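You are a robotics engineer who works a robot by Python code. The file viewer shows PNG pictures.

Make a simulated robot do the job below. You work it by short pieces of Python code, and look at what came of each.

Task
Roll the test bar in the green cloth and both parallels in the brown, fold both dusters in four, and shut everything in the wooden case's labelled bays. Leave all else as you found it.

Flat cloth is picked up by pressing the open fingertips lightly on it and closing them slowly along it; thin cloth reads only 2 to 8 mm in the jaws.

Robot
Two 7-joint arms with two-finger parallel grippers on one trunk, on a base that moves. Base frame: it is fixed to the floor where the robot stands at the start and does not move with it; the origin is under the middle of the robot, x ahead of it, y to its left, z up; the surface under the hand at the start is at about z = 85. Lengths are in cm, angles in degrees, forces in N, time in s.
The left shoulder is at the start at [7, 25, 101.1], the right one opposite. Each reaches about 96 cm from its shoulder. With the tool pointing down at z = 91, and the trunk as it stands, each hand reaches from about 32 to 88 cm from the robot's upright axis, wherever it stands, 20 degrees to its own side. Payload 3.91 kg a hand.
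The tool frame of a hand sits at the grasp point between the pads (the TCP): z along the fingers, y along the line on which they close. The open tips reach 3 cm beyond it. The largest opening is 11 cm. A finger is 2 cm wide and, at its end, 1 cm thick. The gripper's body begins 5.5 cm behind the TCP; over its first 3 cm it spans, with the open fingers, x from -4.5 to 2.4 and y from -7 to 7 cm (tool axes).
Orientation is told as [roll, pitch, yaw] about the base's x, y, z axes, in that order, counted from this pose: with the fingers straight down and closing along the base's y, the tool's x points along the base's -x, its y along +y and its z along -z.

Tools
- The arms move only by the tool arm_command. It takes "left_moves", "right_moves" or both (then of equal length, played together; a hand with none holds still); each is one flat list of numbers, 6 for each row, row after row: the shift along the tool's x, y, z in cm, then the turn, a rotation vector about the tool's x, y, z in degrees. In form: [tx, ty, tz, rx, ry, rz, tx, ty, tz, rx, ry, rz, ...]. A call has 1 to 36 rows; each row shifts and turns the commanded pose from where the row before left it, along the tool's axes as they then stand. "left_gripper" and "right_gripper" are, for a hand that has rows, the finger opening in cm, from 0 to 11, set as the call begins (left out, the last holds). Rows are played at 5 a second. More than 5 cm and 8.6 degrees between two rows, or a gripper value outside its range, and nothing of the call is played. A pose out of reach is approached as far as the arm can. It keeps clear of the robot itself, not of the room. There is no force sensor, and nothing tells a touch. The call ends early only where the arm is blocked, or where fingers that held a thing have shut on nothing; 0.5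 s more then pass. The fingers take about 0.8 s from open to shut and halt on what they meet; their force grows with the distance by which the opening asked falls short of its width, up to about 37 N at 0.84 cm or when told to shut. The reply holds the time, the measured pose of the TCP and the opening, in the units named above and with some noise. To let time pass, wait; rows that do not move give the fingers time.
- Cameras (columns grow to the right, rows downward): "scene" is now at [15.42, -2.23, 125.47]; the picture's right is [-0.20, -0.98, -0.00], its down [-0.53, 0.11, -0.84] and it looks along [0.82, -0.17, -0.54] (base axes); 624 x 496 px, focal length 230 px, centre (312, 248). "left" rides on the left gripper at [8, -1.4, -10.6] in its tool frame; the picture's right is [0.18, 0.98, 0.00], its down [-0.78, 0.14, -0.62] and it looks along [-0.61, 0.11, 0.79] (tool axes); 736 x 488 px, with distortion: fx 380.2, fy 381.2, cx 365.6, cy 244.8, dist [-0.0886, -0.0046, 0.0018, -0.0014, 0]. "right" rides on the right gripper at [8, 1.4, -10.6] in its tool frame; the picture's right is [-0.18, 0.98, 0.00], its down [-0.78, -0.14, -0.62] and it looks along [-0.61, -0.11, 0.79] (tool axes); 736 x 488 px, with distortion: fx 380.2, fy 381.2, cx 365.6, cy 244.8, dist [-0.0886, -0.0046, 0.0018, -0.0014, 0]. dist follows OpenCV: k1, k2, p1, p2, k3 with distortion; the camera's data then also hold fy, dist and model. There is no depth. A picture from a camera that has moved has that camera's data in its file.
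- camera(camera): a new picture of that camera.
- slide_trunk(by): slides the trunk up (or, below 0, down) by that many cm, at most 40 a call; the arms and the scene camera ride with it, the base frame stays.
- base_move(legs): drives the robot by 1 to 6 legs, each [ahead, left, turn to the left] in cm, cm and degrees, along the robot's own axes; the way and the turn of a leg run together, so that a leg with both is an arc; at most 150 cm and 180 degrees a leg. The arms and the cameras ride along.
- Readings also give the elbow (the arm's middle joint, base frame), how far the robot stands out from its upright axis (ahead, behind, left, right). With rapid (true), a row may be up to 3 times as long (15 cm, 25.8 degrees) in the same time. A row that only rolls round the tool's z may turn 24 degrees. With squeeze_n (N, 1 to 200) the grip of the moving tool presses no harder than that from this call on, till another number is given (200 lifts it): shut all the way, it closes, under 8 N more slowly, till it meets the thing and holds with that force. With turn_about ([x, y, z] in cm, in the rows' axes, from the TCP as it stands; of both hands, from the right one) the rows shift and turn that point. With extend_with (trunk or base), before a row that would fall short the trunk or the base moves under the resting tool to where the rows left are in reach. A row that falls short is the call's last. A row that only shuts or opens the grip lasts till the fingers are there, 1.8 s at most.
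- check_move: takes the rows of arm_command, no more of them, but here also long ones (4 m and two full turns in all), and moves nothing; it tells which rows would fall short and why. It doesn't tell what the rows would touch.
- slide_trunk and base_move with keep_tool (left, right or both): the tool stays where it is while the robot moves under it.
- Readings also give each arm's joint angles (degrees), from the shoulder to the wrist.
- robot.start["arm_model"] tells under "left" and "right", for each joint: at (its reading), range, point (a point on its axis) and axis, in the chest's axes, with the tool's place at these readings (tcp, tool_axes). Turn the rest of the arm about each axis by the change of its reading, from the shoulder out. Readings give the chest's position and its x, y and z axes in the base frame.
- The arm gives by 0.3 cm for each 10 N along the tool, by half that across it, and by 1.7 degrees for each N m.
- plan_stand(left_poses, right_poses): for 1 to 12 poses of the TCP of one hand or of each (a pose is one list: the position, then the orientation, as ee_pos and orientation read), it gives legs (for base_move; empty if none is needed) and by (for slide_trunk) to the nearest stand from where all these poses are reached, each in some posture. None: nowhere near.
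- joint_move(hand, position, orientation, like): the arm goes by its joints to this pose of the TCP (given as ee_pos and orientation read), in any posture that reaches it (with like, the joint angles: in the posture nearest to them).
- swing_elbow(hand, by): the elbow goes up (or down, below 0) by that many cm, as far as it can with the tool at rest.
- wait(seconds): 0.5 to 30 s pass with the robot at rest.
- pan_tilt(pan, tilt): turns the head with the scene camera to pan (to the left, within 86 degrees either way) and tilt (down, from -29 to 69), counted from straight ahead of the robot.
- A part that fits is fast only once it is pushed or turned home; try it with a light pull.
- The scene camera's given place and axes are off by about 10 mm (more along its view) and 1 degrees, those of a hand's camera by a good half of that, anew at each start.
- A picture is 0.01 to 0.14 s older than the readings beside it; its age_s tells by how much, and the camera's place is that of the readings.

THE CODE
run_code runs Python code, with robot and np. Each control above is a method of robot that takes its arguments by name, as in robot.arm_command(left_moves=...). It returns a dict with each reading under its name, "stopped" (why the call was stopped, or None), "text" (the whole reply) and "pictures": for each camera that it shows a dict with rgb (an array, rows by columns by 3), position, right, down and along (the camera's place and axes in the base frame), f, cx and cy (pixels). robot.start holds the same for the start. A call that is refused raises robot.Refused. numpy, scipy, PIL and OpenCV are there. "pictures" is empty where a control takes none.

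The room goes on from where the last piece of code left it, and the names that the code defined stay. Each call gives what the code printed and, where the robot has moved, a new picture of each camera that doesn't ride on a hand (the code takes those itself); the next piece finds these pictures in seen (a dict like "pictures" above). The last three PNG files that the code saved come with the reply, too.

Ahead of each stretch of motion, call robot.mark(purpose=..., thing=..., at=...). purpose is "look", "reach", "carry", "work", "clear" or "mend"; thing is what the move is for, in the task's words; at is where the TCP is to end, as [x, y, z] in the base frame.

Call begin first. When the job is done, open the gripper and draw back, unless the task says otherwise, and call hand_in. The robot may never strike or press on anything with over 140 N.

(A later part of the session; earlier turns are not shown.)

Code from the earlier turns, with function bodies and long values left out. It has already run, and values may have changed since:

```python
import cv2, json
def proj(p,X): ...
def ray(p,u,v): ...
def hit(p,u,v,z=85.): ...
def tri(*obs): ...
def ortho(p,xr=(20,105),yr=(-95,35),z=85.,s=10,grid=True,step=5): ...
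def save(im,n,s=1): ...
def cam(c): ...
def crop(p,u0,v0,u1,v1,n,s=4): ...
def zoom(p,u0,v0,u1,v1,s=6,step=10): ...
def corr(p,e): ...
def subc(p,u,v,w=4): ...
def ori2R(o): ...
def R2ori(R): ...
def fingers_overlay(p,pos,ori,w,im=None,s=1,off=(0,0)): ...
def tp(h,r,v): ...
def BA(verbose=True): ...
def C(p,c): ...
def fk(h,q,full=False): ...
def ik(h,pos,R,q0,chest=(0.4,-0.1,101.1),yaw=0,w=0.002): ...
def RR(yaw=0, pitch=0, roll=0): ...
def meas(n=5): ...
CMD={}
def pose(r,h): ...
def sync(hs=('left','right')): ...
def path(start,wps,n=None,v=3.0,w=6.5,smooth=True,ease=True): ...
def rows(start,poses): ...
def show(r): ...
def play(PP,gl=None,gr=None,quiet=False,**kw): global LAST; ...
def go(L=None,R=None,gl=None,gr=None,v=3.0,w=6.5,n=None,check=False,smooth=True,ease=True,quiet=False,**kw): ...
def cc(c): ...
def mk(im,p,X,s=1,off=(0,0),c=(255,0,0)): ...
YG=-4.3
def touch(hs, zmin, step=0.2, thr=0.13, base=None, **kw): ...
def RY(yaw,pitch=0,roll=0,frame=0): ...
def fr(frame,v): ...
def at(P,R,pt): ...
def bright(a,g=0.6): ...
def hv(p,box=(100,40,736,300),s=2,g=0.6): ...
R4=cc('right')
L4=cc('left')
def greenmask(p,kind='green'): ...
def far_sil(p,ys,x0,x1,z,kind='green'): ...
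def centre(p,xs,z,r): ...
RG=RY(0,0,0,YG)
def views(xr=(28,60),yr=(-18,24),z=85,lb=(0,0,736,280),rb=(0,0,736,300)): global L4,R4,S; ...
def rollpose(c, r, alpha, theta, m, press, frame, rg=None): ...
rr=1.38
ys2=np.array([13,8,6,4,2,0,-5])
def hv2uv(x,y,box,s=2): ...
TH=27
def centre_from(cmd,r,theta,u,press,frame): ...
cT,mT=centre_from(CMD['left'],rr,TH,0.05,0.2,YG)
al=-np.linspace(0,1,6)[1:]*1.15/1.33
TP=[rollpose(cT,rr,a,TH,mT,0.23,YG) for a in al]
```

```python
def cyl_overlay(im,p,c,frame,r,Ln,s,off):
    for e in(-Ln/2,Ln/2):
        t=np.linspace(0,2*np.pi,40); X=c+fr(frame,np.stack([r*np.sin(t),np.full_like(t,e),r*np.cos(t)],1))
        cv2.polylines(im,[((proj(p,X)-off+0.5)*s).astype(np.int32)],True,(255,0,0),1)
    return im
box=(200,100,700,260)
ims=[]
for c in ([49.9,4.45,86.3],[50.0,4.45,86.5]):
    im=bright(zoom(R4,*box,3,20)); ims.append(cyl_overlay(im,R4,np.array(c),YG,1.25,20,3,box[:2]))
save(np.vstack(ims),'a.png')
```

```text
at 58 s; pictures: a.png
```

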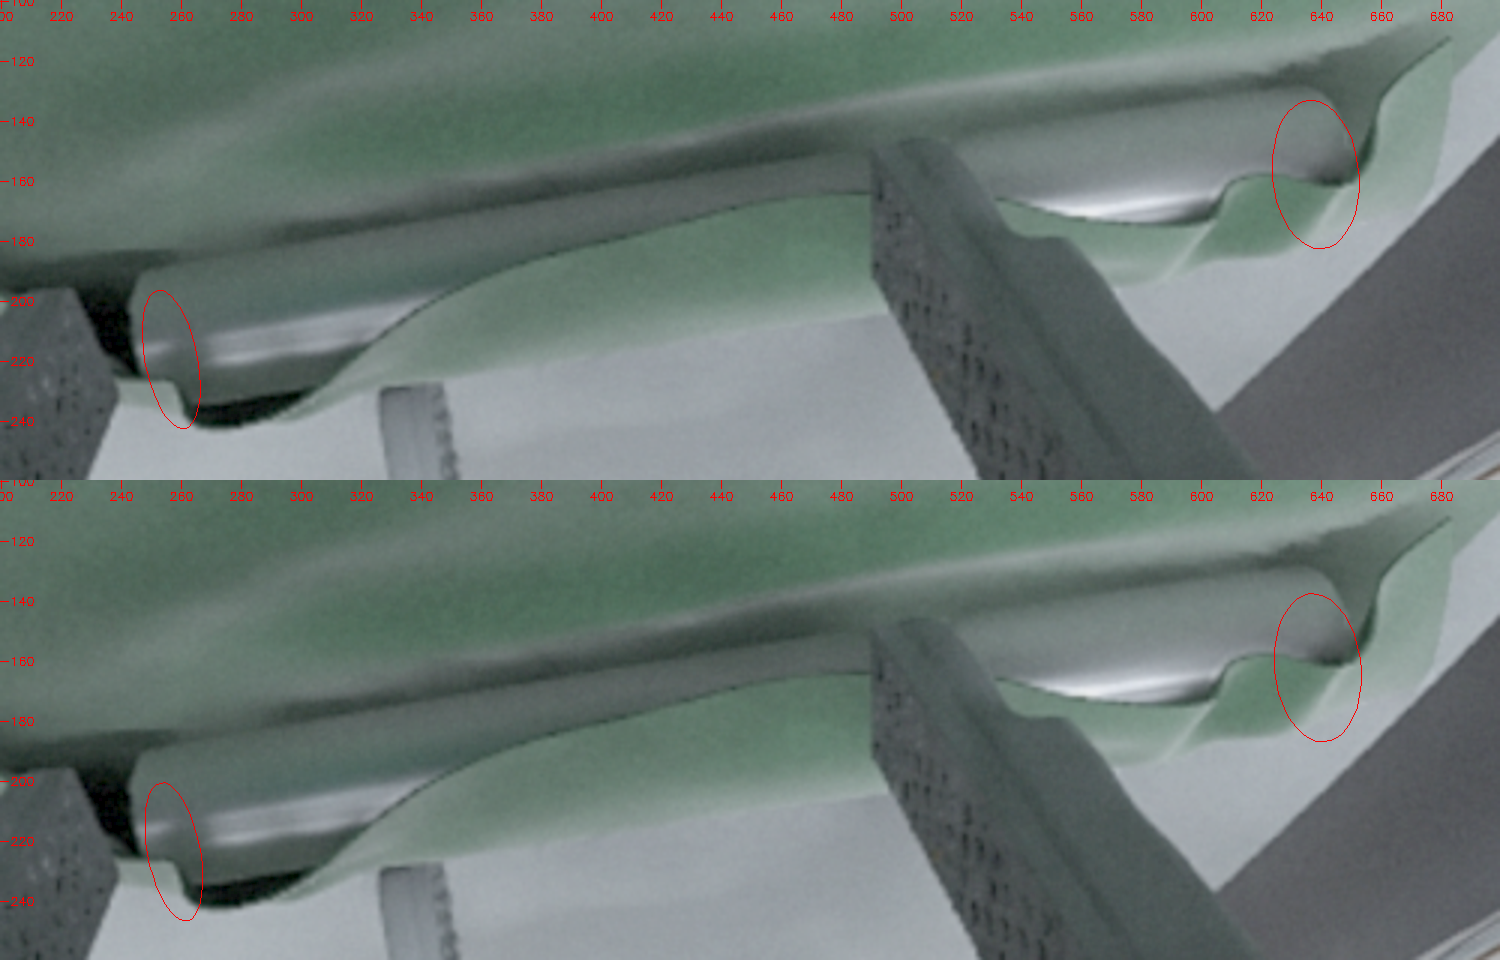

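```python
cP=np.array([49.53,0.85,86.05])+np.array([0.1,0.12,0.2]); RP=RY(0,-30,0,YG)
def ppose(adv,phi,Rr=1.47):
    f=np.radians(phi); return at(cP+fr(YG,[-adv+Rr*np.sin(f),0,-Rr*np.cos(f)]),RP,[-1,0,3])
robot.mark(purpose='work',thing='green cloth',at=ppose(0,245)[0].round(1).tolist())
Rw=[ppose(0,215,2.9),ppose(0,225,1.8),ppose(0,245)]
go(R=Rw,check=True)
r=go(R=Rw,v=0.7)
views(lb=(0,0,736,300),rb=(0,20,736,320))
```

```text
2 rows; every row is in reach
t=60.3 stopped=None
 L [53.7, 3.55, 88.89] [-0.1, 27.2, -4.3] w=11.0 dev=[-0.1  -0.02 -0.04] [-0.1  0.2  0. ] q=[100, 18, -97, 85, -56, 100, -117] el=[45, 36, 108]
 R [45.9, 1.2, 88.9] [-0.1, -30.4, -4.3] w=11.0 dev=[-0.04 -0.05 -0.07] [-0.1 -0.4 -0.1] q=[123, 11, -111, 124, -99, 74, -62] el=[41, -31, 122] chest [0.42, 0.02, 101.06] ["right joints allow a turn about the tool's z of: [250.0, -110.0]"]
at 60 s; pictures: scene, a.png, b.png
```

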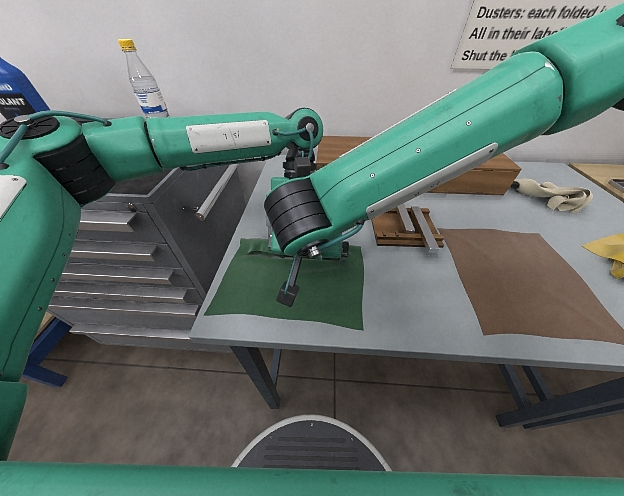

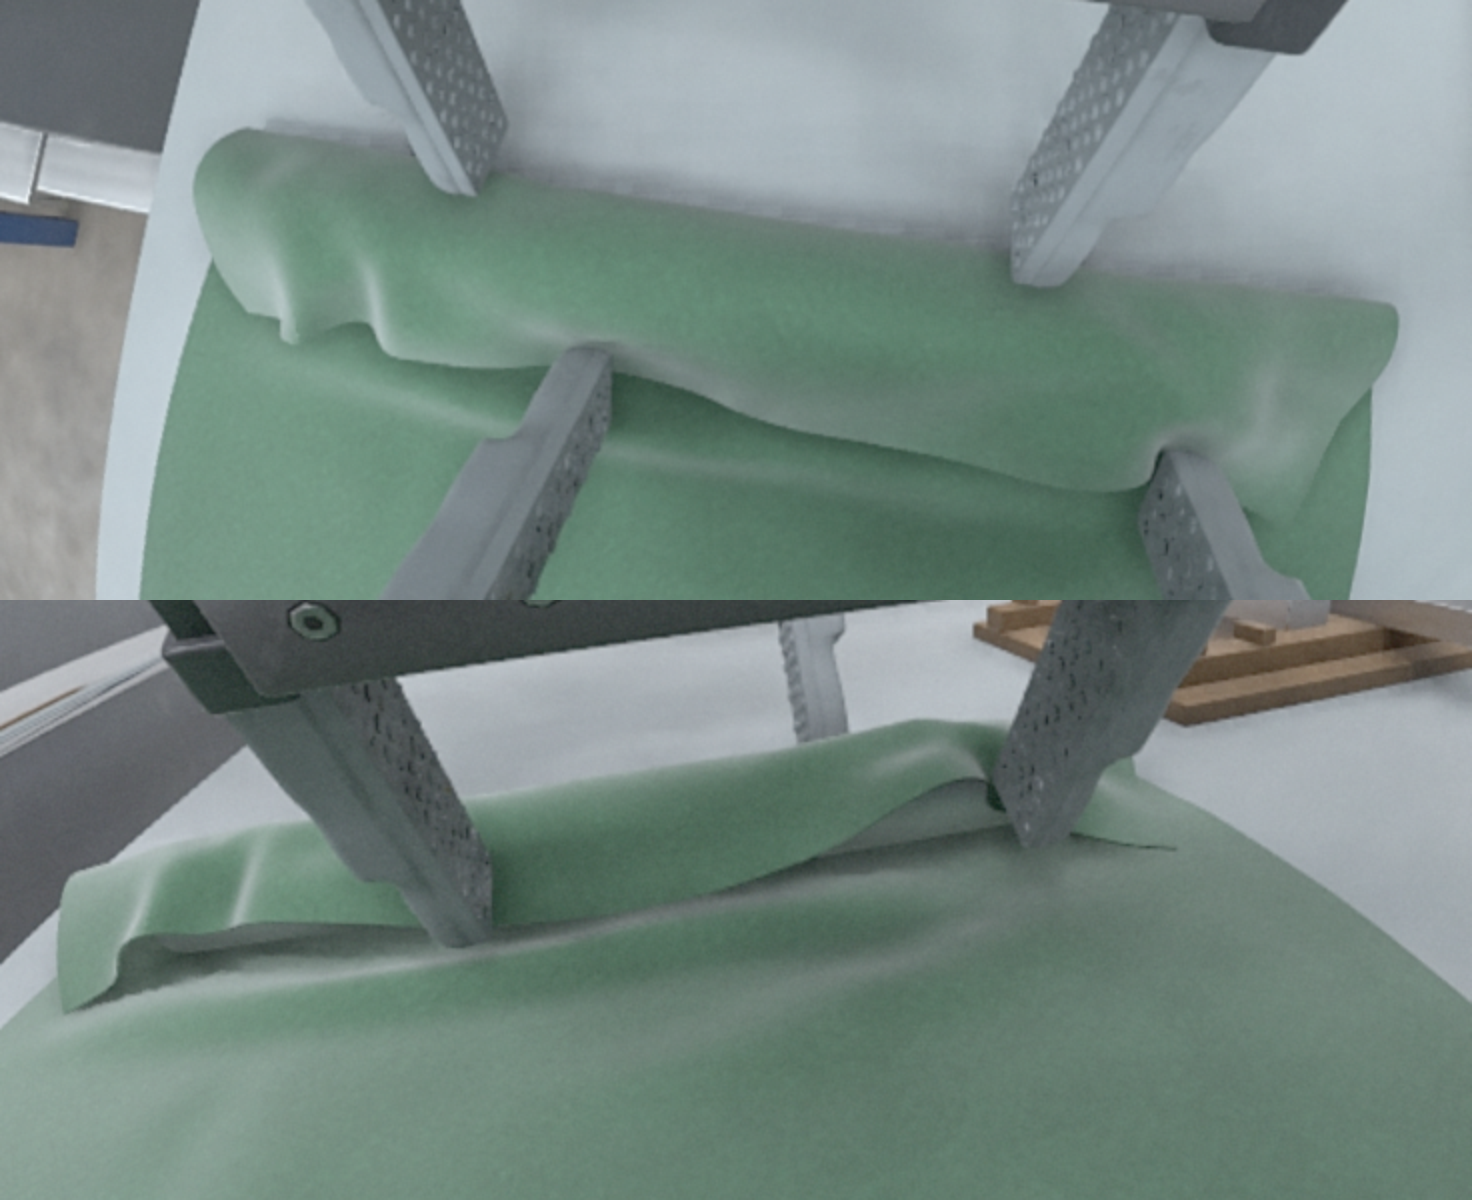

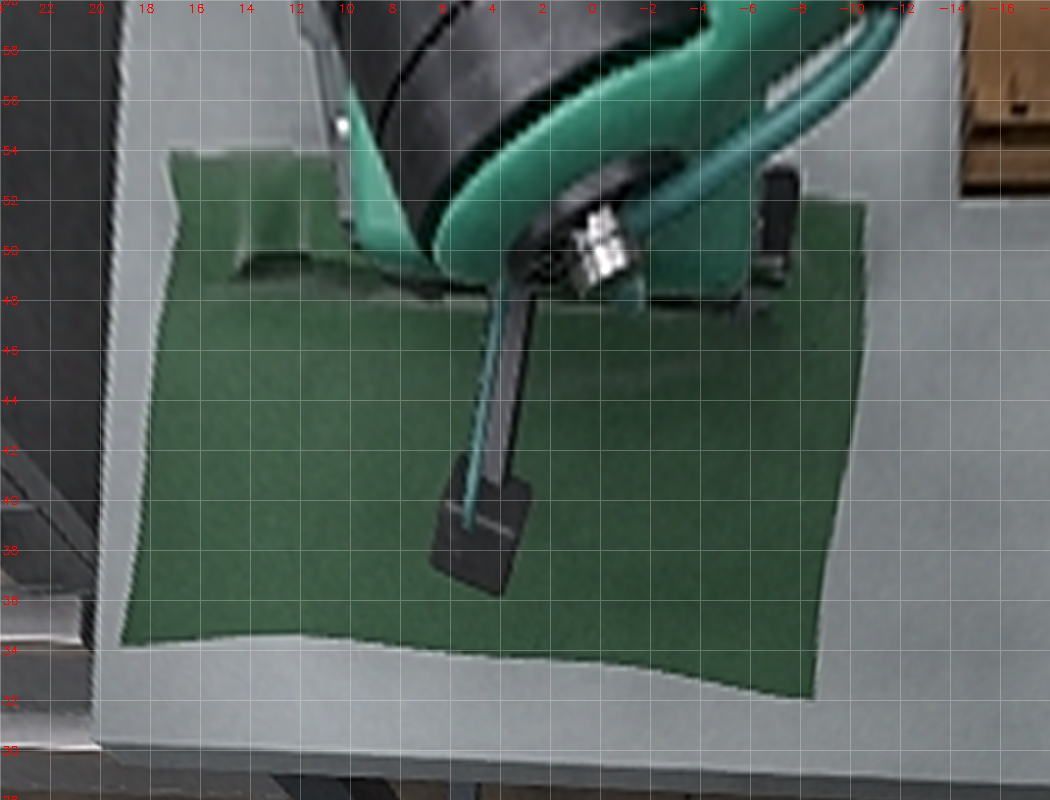

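```python
cP=cP-np.array([0.05,0.06,0.12])
P_=CMD['left'][0]+CMD['left'][1]@np.array([1,0,3]); f0=np.radians(131)
cT=P_-fr(YG,[1.36*np.sin(f0),0,-1.36*np.cos(f0)]); mT=1-rr*f0; print(cT)
adv=np.linspace(0,1.0,6)[1:]
TP=[rollpose(cT,rr,a/1.33,TH,mT,min(0.15,0.05+0.15*a),YG) for a in adv]; print([(round(p,0),round(u,2)) for _,p,u in TP])
PPo=[ppose(a,245+37*a,1.5+0.08*a) for a in adv]
robot.mark(purpose='work',thing='test bar in the green cloth',at=TP[-1][0][0].round(1).tolist())
r=play({'left':[t[0] for t in TP],'right':PPo})
views(lb=(0,0,736,300),rb=(0,20,736,320))
print('left',centre(L4,far_sil(L4,ys2,44,56,84.6),84.6,1.38).round(2))
```

```text
[50.52784874  3.81632608 85.81939375]
[(np.float64(140.0), np.float64(1.0)), (np.float64(148.0), np.float64(1.0)), (np.float64(153.0), np.float64(0.91)), (np.float64(153.0), np.float64(0.7)), (np.float64(153.0), np.float64(0.49))]
t=61.8 stopped=None
 L [51.83, 3.62, 89.33] [-0.1, 27.1, -4.3] w=11.0 dev=[-0.05 -0.09 -0.03] [-0.1  0.1  0. ] q=[101, 20, -97, 89, -56, 99, -114] el=[45, 37, 108]
 R [44.7, 1.28, 88.18] [0.3, -30.8, -4.5] w=11.0 dev=[0.02 0.   0.28] [ 0.2 -0.8 -0. ] q=[122, 10, -111, 126, -100, 74, -60] el=[41, -30, 122] chest [0.38, 0.02, 101.08] ["left joints allow a turn about the tool's z of: [60.0, -320.0]", "right joints allow a turn about the tool's z of: [240.0, -110.0]"]
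left [50.19 49.72 49.59 49.48 49.32 49.17 48.99]
at 62 s; pictures: scene, a.png, b.png
```

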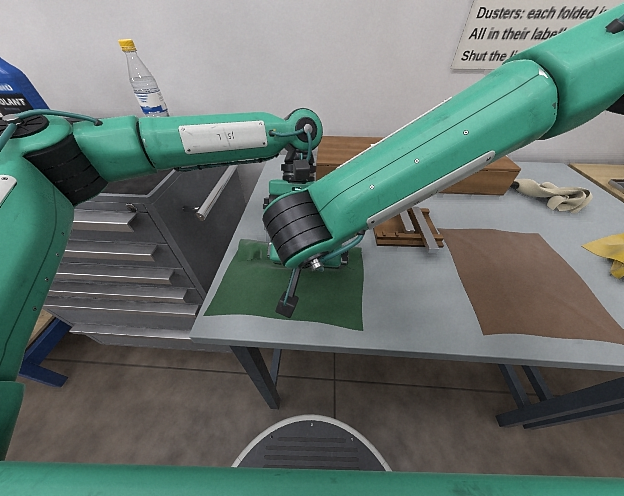

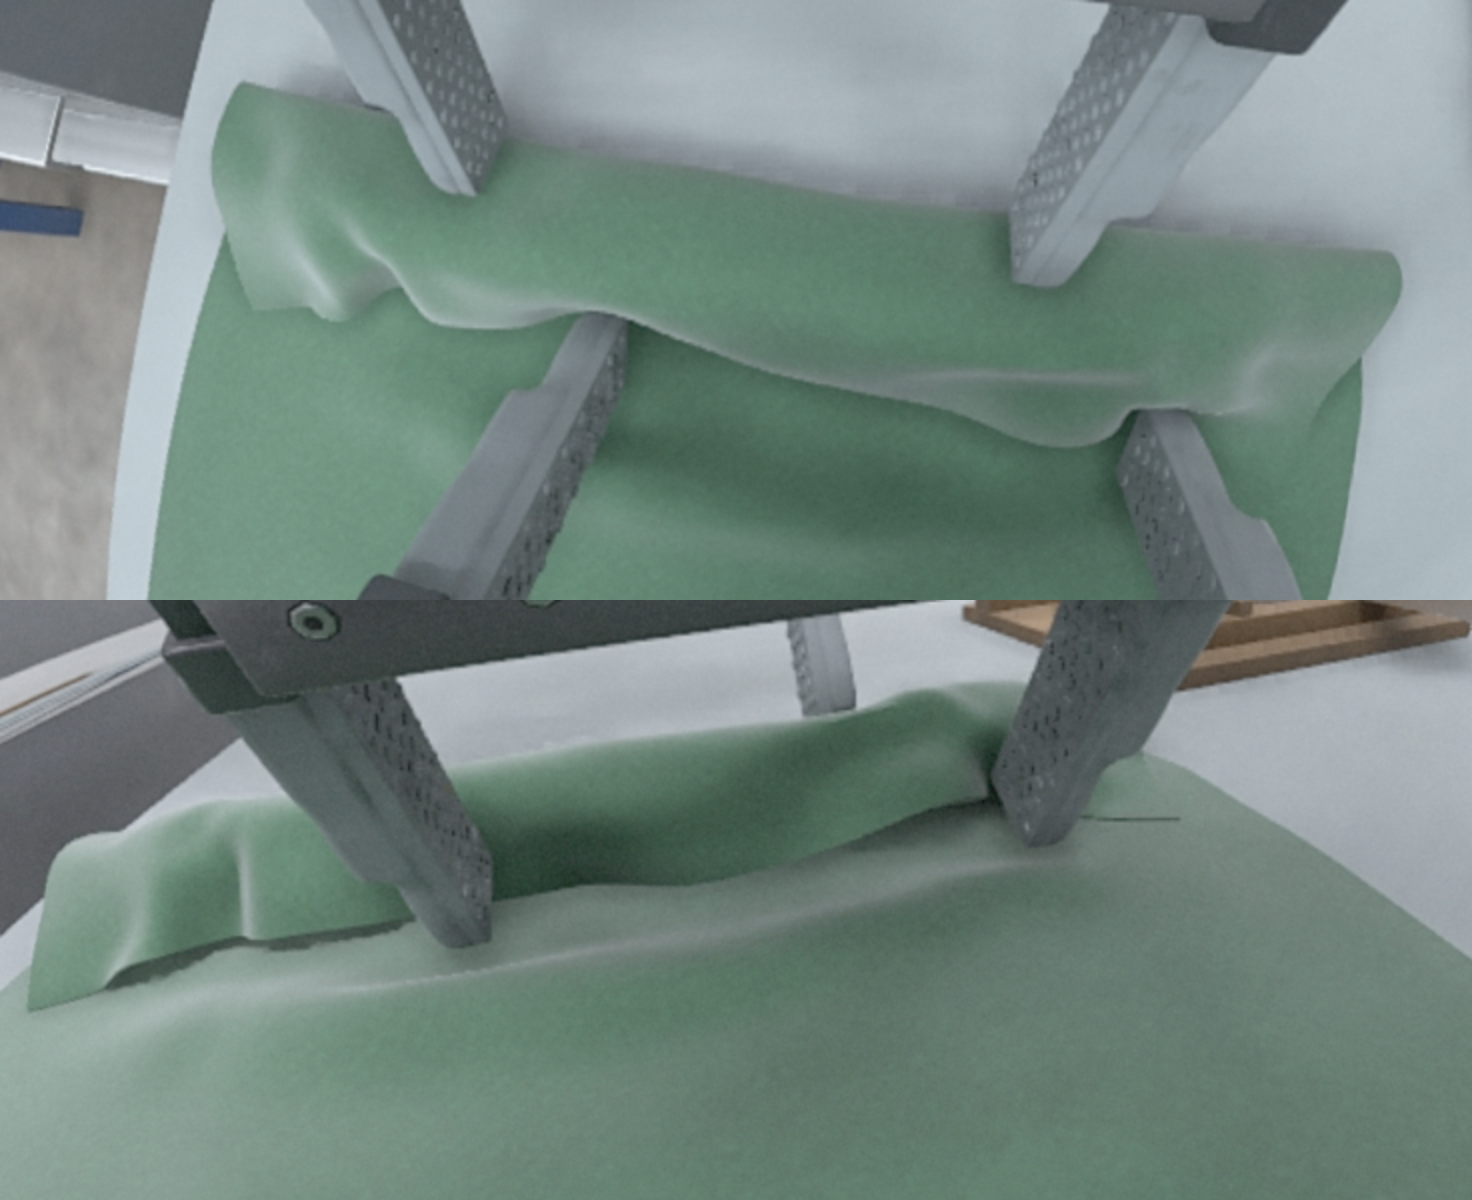

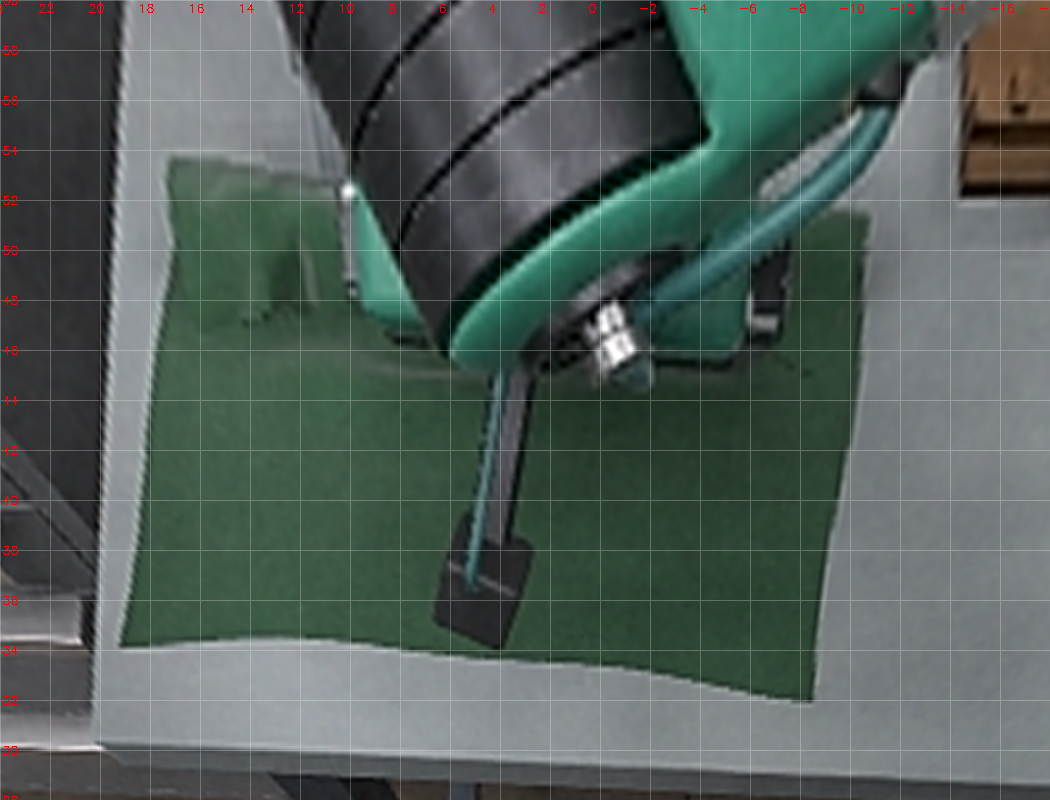

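```python
adv=np.linspace(1.0,2.4,8)[1:]
TP=[rollpose(cT,rr,a/1.33,TH,mT,min(0.36,0.2+0.4*(a-1)),YG) for a in adv]; print([(round(p,0),round(u,2)) for _,p,u in TP])
p0=CMD['right'][0].copy()
PPo=[(p0+fr(YG,[-(a-1)*1.1-0.5*(a-1)**2,0,0.55+0.1*(a-1)]),RP) for a in adv]; PPo[0]=(p0+fr(YG,[-0.12,0,0.55]),RP)
r=play({'left':[t[0] for t in TP],'right':PPo})
views(lb=(0,0,736,300),rb=(0,20,736,320))
print('left',centre(L4,far_sil(L4,ys2,44,56,84.6),84.6,1.38).round(2))
```

```text
[(np.float64(153.0), np.float64(0.28)), (np.float64(153.0), np.float64(0.08)), (np.float64(153.0), np.float64(-0.13)), (np.float64(153.0), np.float64(-0.34)), (np.float64(153.0), np.float64(-0.55)), (np.float64(153.0), np.float64(-0.75)), (np.float64(153.0), np.float64(-0.96))]
t=63.7 stopped=None
 L [49.0, 3.84, 89.74] [-0.2, 27.2, -4.3] w=11.0 dev=[-0.1  -0.08 -0.1 ] [-0.2  0.2  0.1] q=[102, 22, -97, 95, -54, 97, -111] el=[44, 38, 109]
 R [42.12, 1.41, 88.49] [-0.1, -30.4, -4.2] w=11.0 dev=[-0.05 -0.06 -0.1 ] [-0.1 -0.4  0. ] q=[123, 9, -109, 128, -98, 76, -56] el=[41, -29, 122] chest [0.41, 0.03, 101.01] ["left joints allow a turn about the tool's z of: [70.0, -320.0]", "right joints allow a turn about the tool's z of: [230.0, -110.0]"]
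left [46.98 48.24 47.96 47.87 47.78 47.65 46.45]
at 64 s; pictures: scene, a.png, b.png
```

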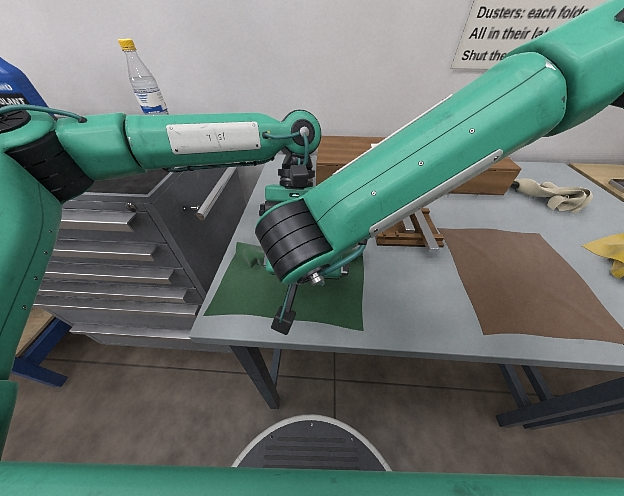

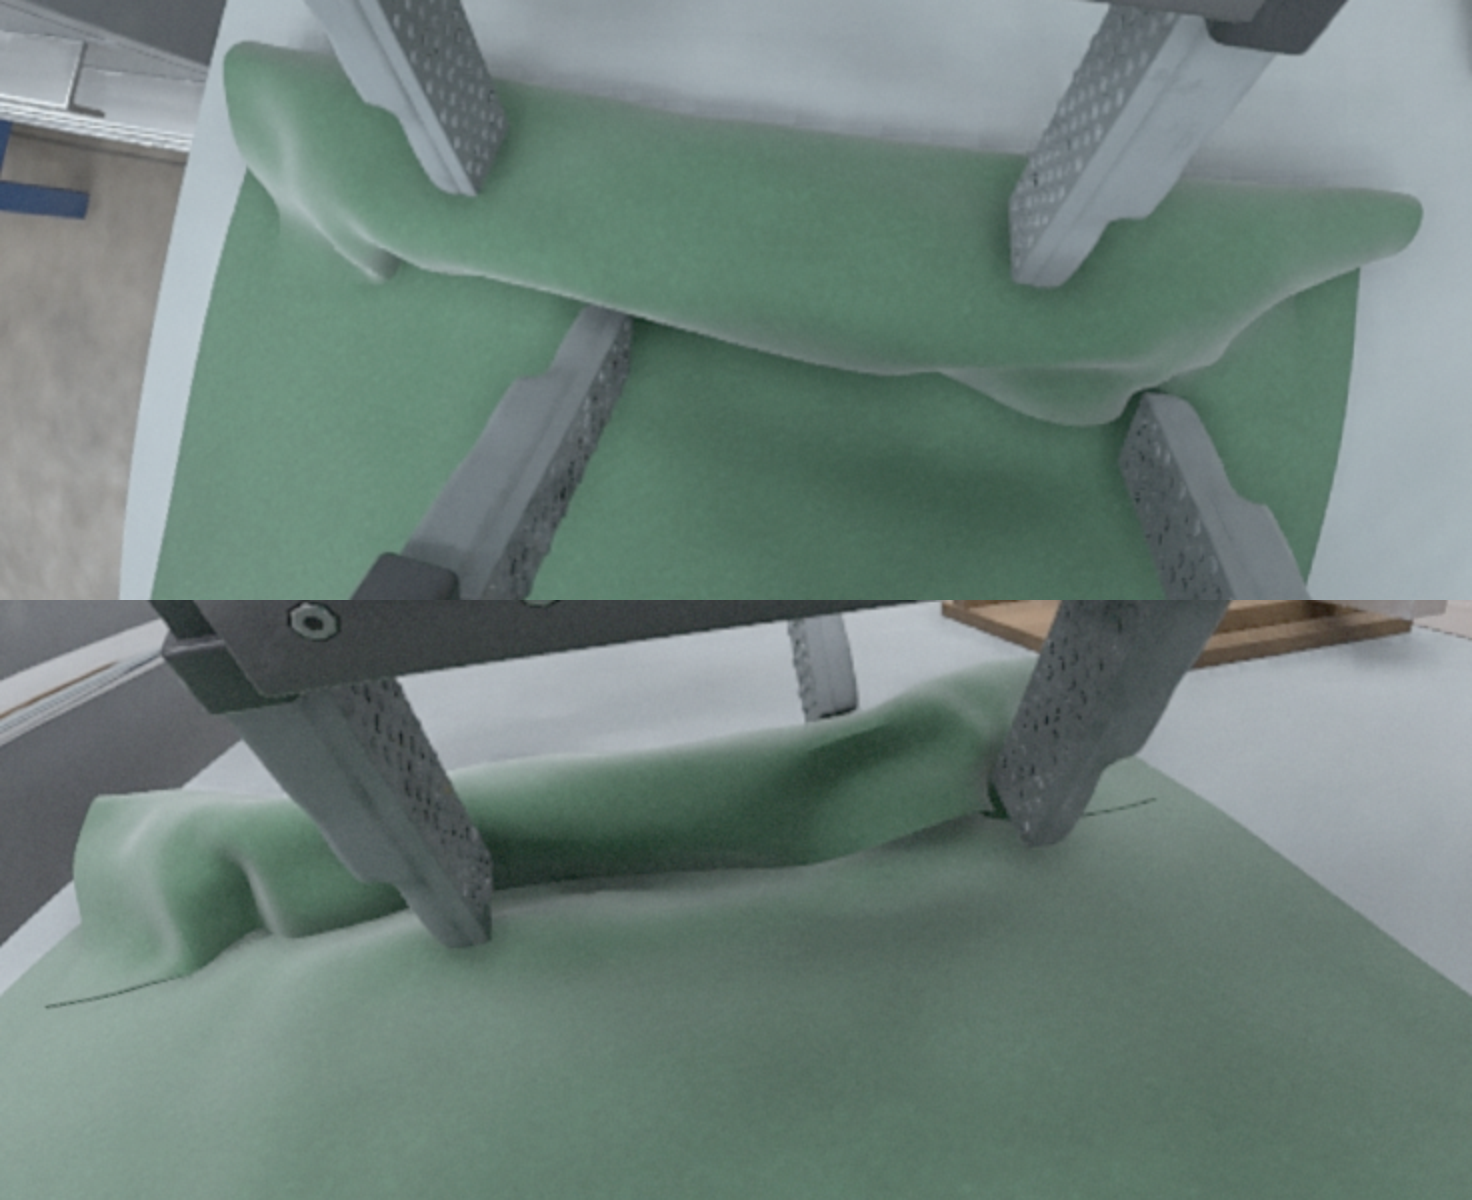

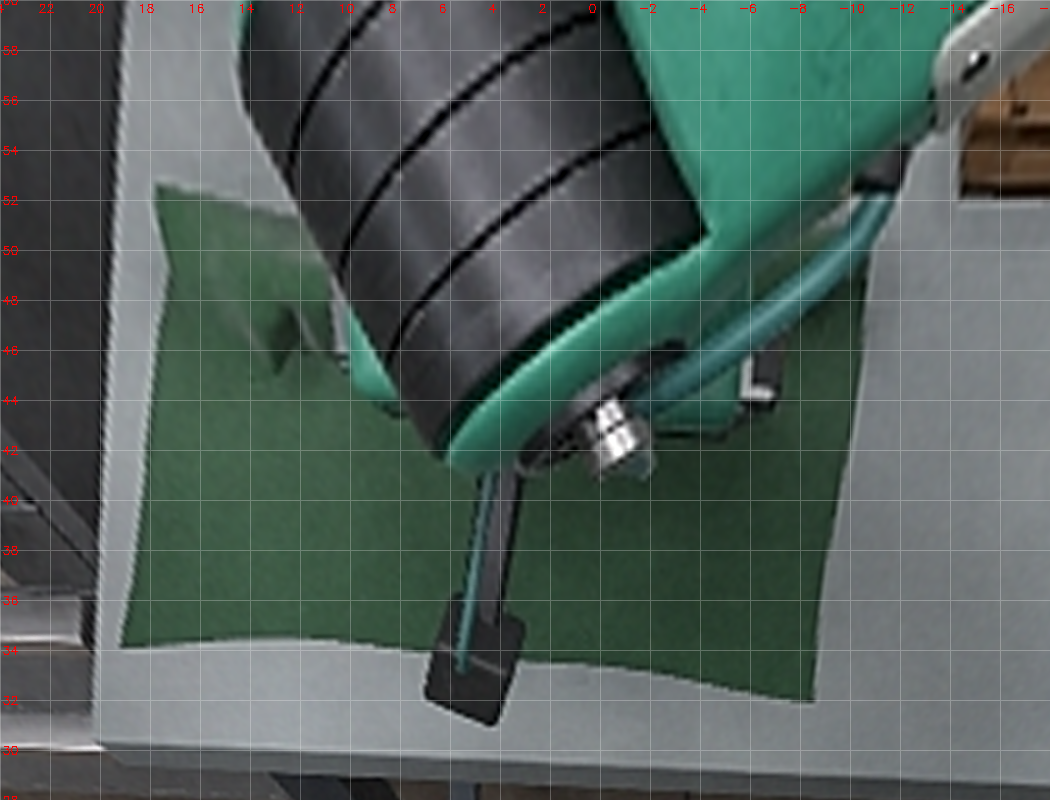

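```python
robot.mark(purpose='clear',thing='green cloth',at=[42,-15,92])
Rw=[(CMD['right'][0]+[-1.0,0,1.5],RY(0,-27,0,YG)),((41,-6,93),RY(0,-22,0,15)),((42.5,-15,91.5),RY(0,-18,0,52))]
Lw=[(CMD['left'][0]+[0.3,0,0.8],None),((48.6,3.9,92.0),RY(0,12,0,YG)),((48.2,3.9,91.5),RG)]
n=14
PP={'right':path(CMD['right'],Rw,12)}; PP['right']+=[PP['right'][-1]]*2; PP['left']=[CMD['left']]*7+path(CMD['left'],Lw,7)
print(robot.check_move(**{h+'_moves':rows(CMD[h],PP[h]) for h in PP})['text'])
robot.mark(purpose='reach',thing='test bar in the green cloth',at=[48.2,3.9,90.4])
play(PP)
views(lb=(0,0,736,300),rb=(0,20,736,320))
print('left',centre(L4,far_sil(L4,ys2,42,56,84.7),84.7,1.45).round(2))
```

```text
every row is in reach
t=67.7 stopped=None
 L [48.13, 3.88, 91.45] [0.0, 0.2, -4.2] w=11.0 dev=[-0.07 -0.02 -0.05] [0.  0.2 0.1] q=[109, 26, -97, 111, -73, 85, -100] el=[42, 40, 113]
 R [42.39, -14.97, 91.47] [-0.2, -18.1, 51.8] w=11.0 dev=[-0.11  0.03 -0.03] [-0.  -0.2 -0.3] q=[120, 52, -106, 136, -81, 67, -150] el=[30, -55, 114] chest [0.36, -0.06, 101.21] ["left joints allow a turn about the tool's z of: [70.0, -310.0]", "right joints allow a turn about the tool's z of: [330.0, -20.0]"]
left [47.74 48.33 48.28 48.14 47.83 47.69 47.28]
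at 68 s; pictures: scene, a.png, b.png
```

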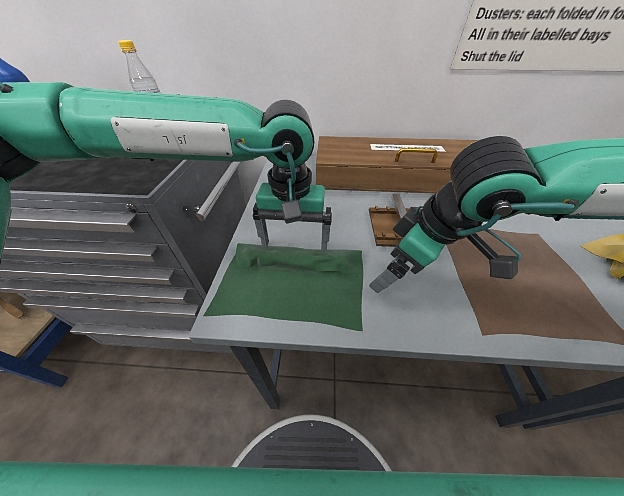

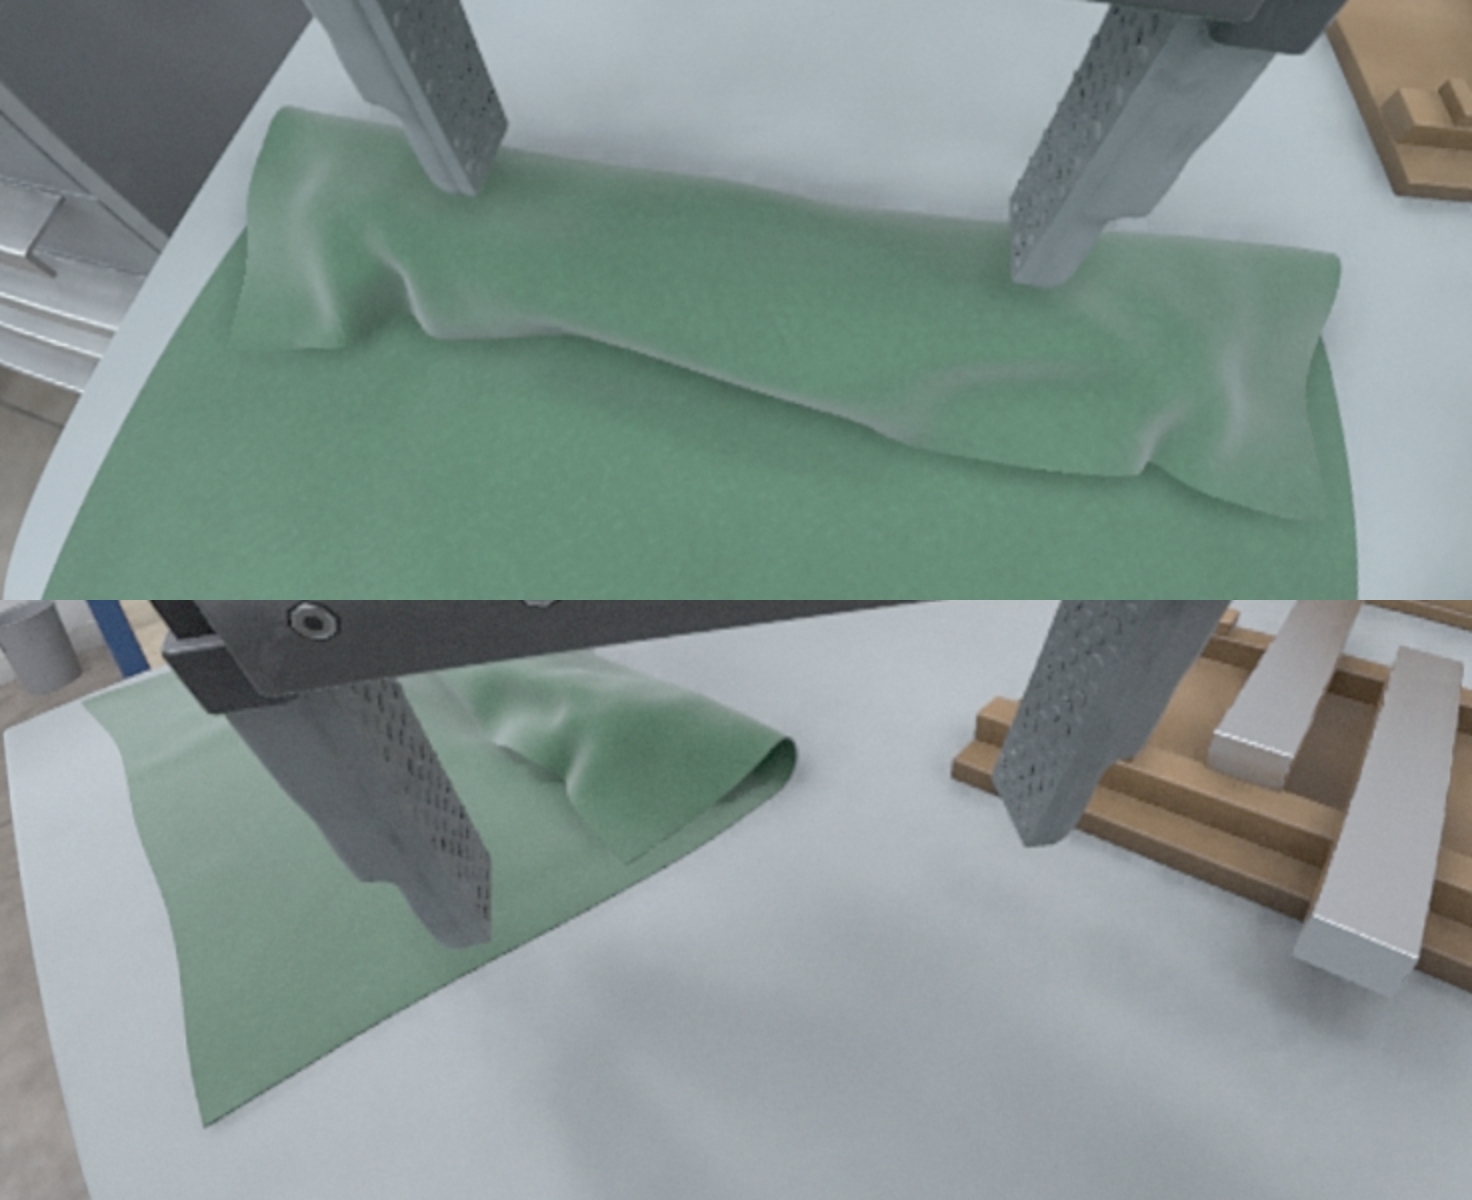

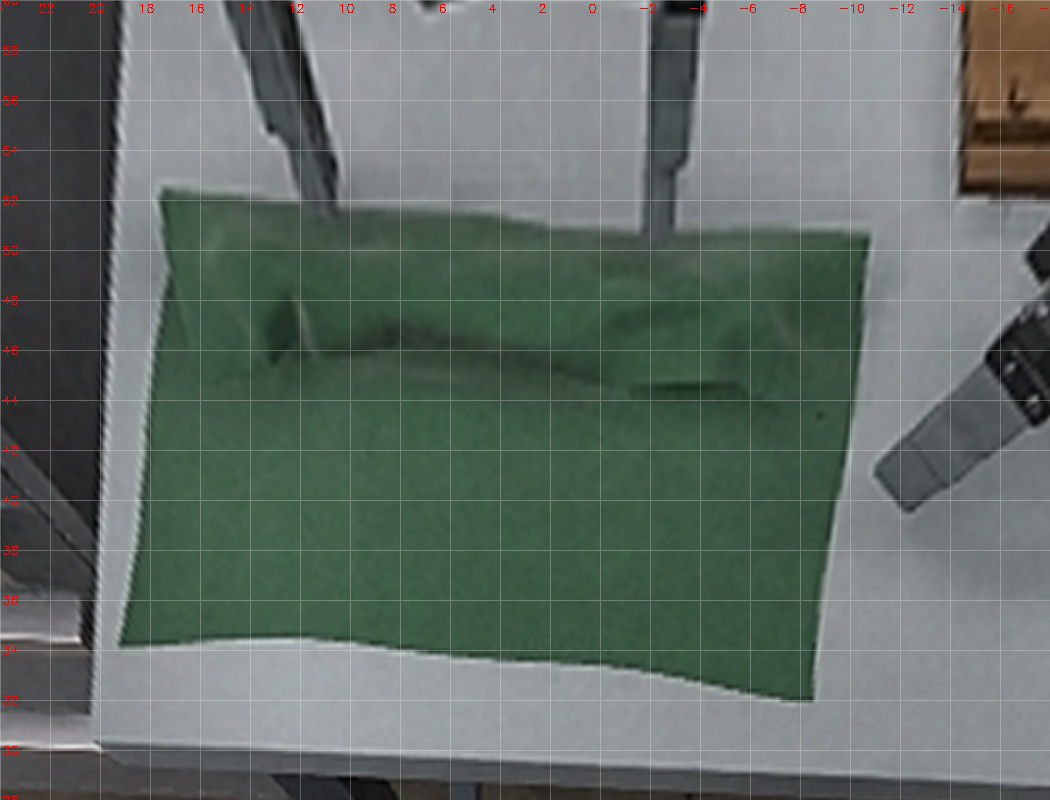

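```python
r=go(L=[((48.15,3.9,90.3),RG)],n=2,ease=False,quiet=True); print(np.array(r['left_ee_pos'])-CMD['left'][0])
if r['left_ee_pos'][2]-CMD['left'][0][2]<0.09: touch(['left'],89.8,step=0.15,thr=0.14,base={'left':-0.05})
robot.mark(purpose='work',thing='test bar in the green cloth',at=[44.3,4.2,90.2])
r=go(L=[(CMD['left'][0]+fr(YG,[-3.6,0,0]),RG)],v=0.7)
views(lb=(0,0,736,300),rb=(0,20,736,320))
print('left',centre(L4,far_sil(L4,ys2,40,56,84.7),84.7,1.45).round(2))
```

```text
[-0.01  0.    0.05]
left 90.15 90.31 0.21
t=70.7 stopped=None
 L [44.55, 4.09, 90.34] [-0.3, 0.1, -4.2] w=11.0 dev=[-0.01 -0.08  0.19] [-0.3  0.1  0.1] q=[109, 26, -97, 118, -74, 84, -95] el=[42, 41, 113]
 R [42.38, -14.99, 91.47] [-0.2, -18.1, 51.9] w=11.0 dev=[-0.12  0.01 -0.03] [-0.  -0.2 -0.2] q=[120, 52, -106, 136, -81, 67, -150] el=[30, -55, 114] chest [0.32, -0.07, 101.21] ["left joints allow a turn about the tool's z of: [80.0, -310.0]"]
left [43.9  46.26 45.85 45.8  45.75 45.76 43.78]
at 71 s; pictures: scene, a.png, b.png
```

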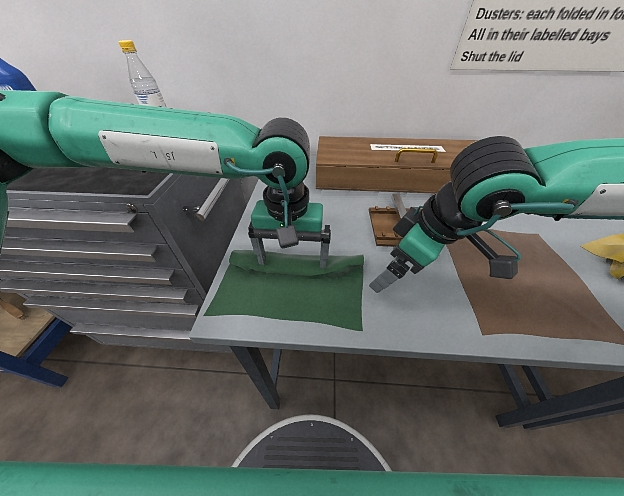

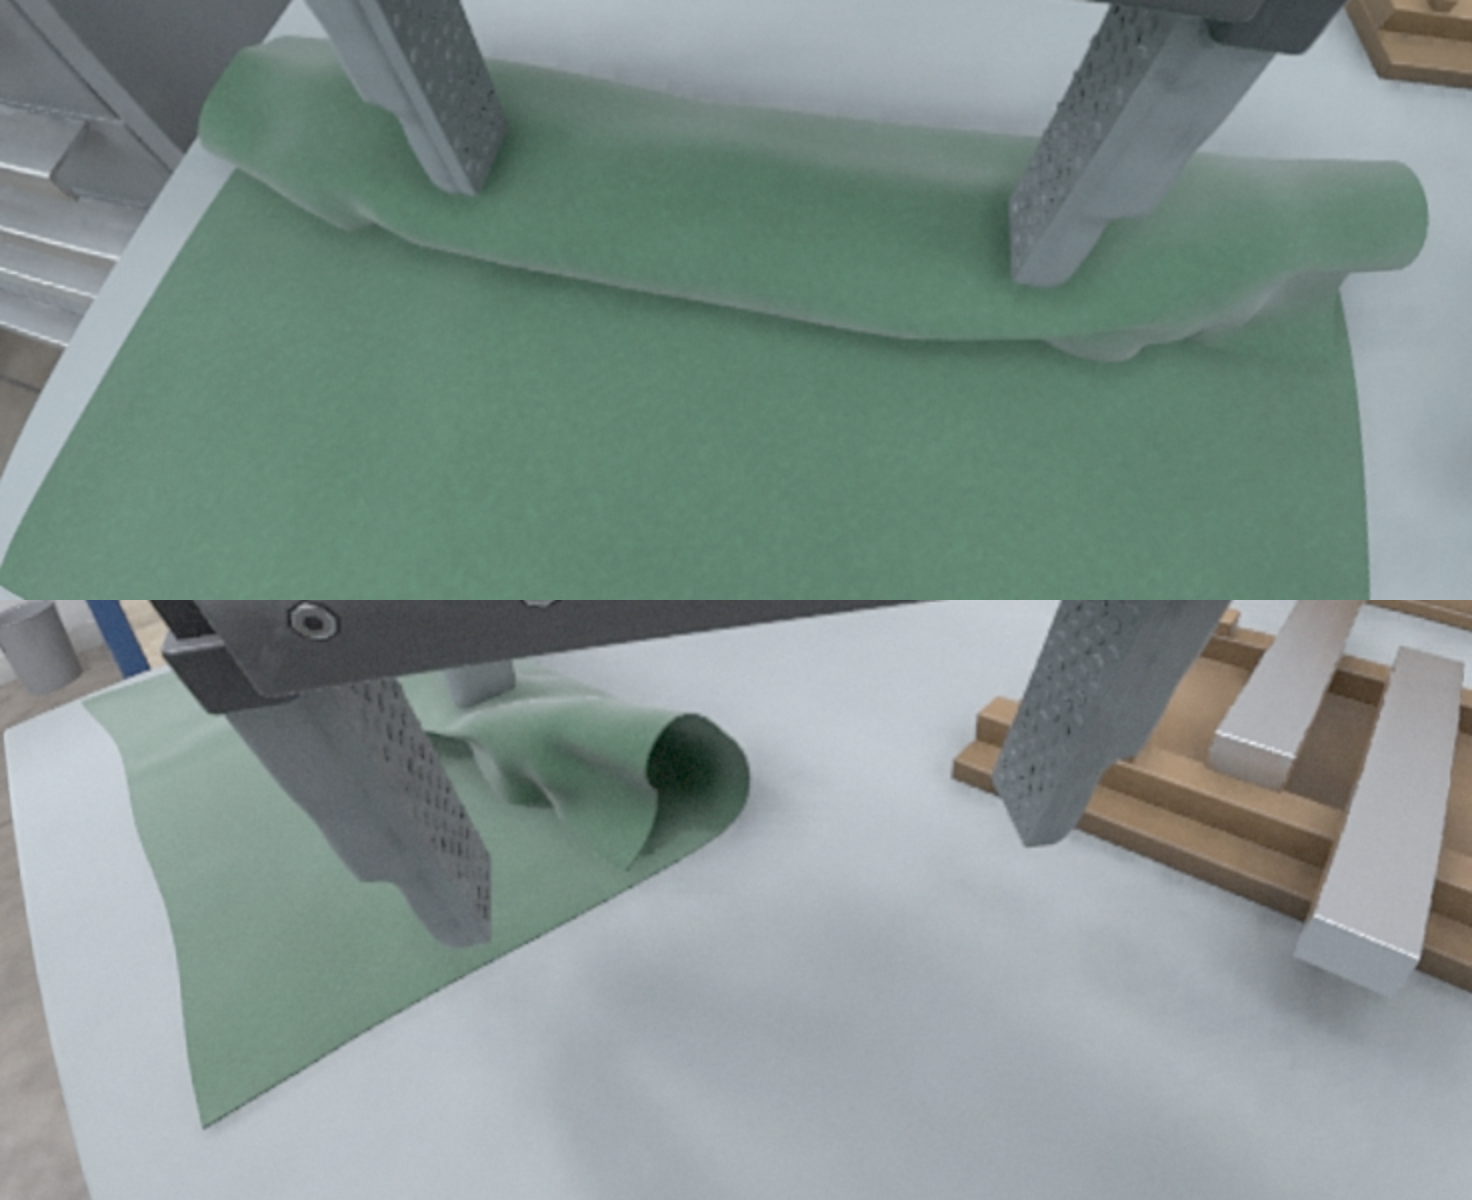

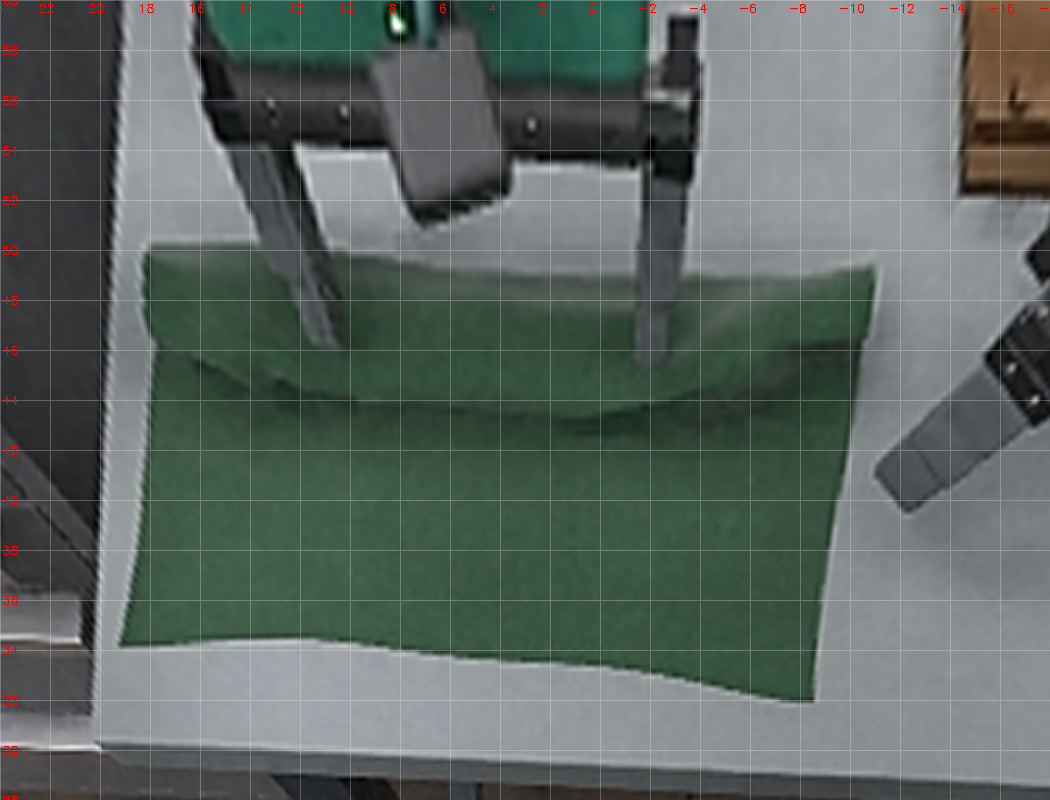

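```python
robot.mark(purpose='mend',thing='test bar in the green cloth',at=[47.5,3.9,89.5])
o=np.array([45.45,4.02,84.75+1.35])   # bar centre for the left hand
def lp(dx,dz,th=0): return at(o+fr(YG,[dx,0,dz]),RY(0,th,0,YG),[-1,0,3])
Lw=[(CMD['left'][0]+[-0.3,0,0.7],None),lp(-2.6,1.7),lp(-3.0,-0.6),lp(-1.4,-0.85),lp(0.9,-0.6),lp(2.0,0.1)]
r=go(L=Lw,v=0.8)
views(lb=(0,0,736,300),rb=(0,20,736,320))
print('left',centre(L4,far_sil(L4,ys2,40,58,84.7),84.7,1.38).round(2))
```

```text
t=74.4 stopped=None
 L [46.34, 3.9, 89.18] [0.1, -0.2, -4.3] w=11.0 dev=[-0.11 -0.05 -0.02] [ 0.1 -0.2  0. ] q=[108, 26, -98, 115, -76, 83, -97] el=[42, 41, 112]
 R [42.38, -14.99, 91.47] [-0.2, -18.1, 51.9] w=11.0 dev=[-0.12  0.01 -0.03] [-0.  -0.2 -0.2] q=[120, 52, -106, 136, -81, 67, -150] el=[30, -55, 114] chest [0.36, -0.07, 101.11] ["left joints allow a turn about the tool's z of: [70.0, -310.0]"]
left [45.97 49.43 49.66 49.43 49.22 48.78 45.06]
at 74 s; pictures: scene, a.png, b.png
```

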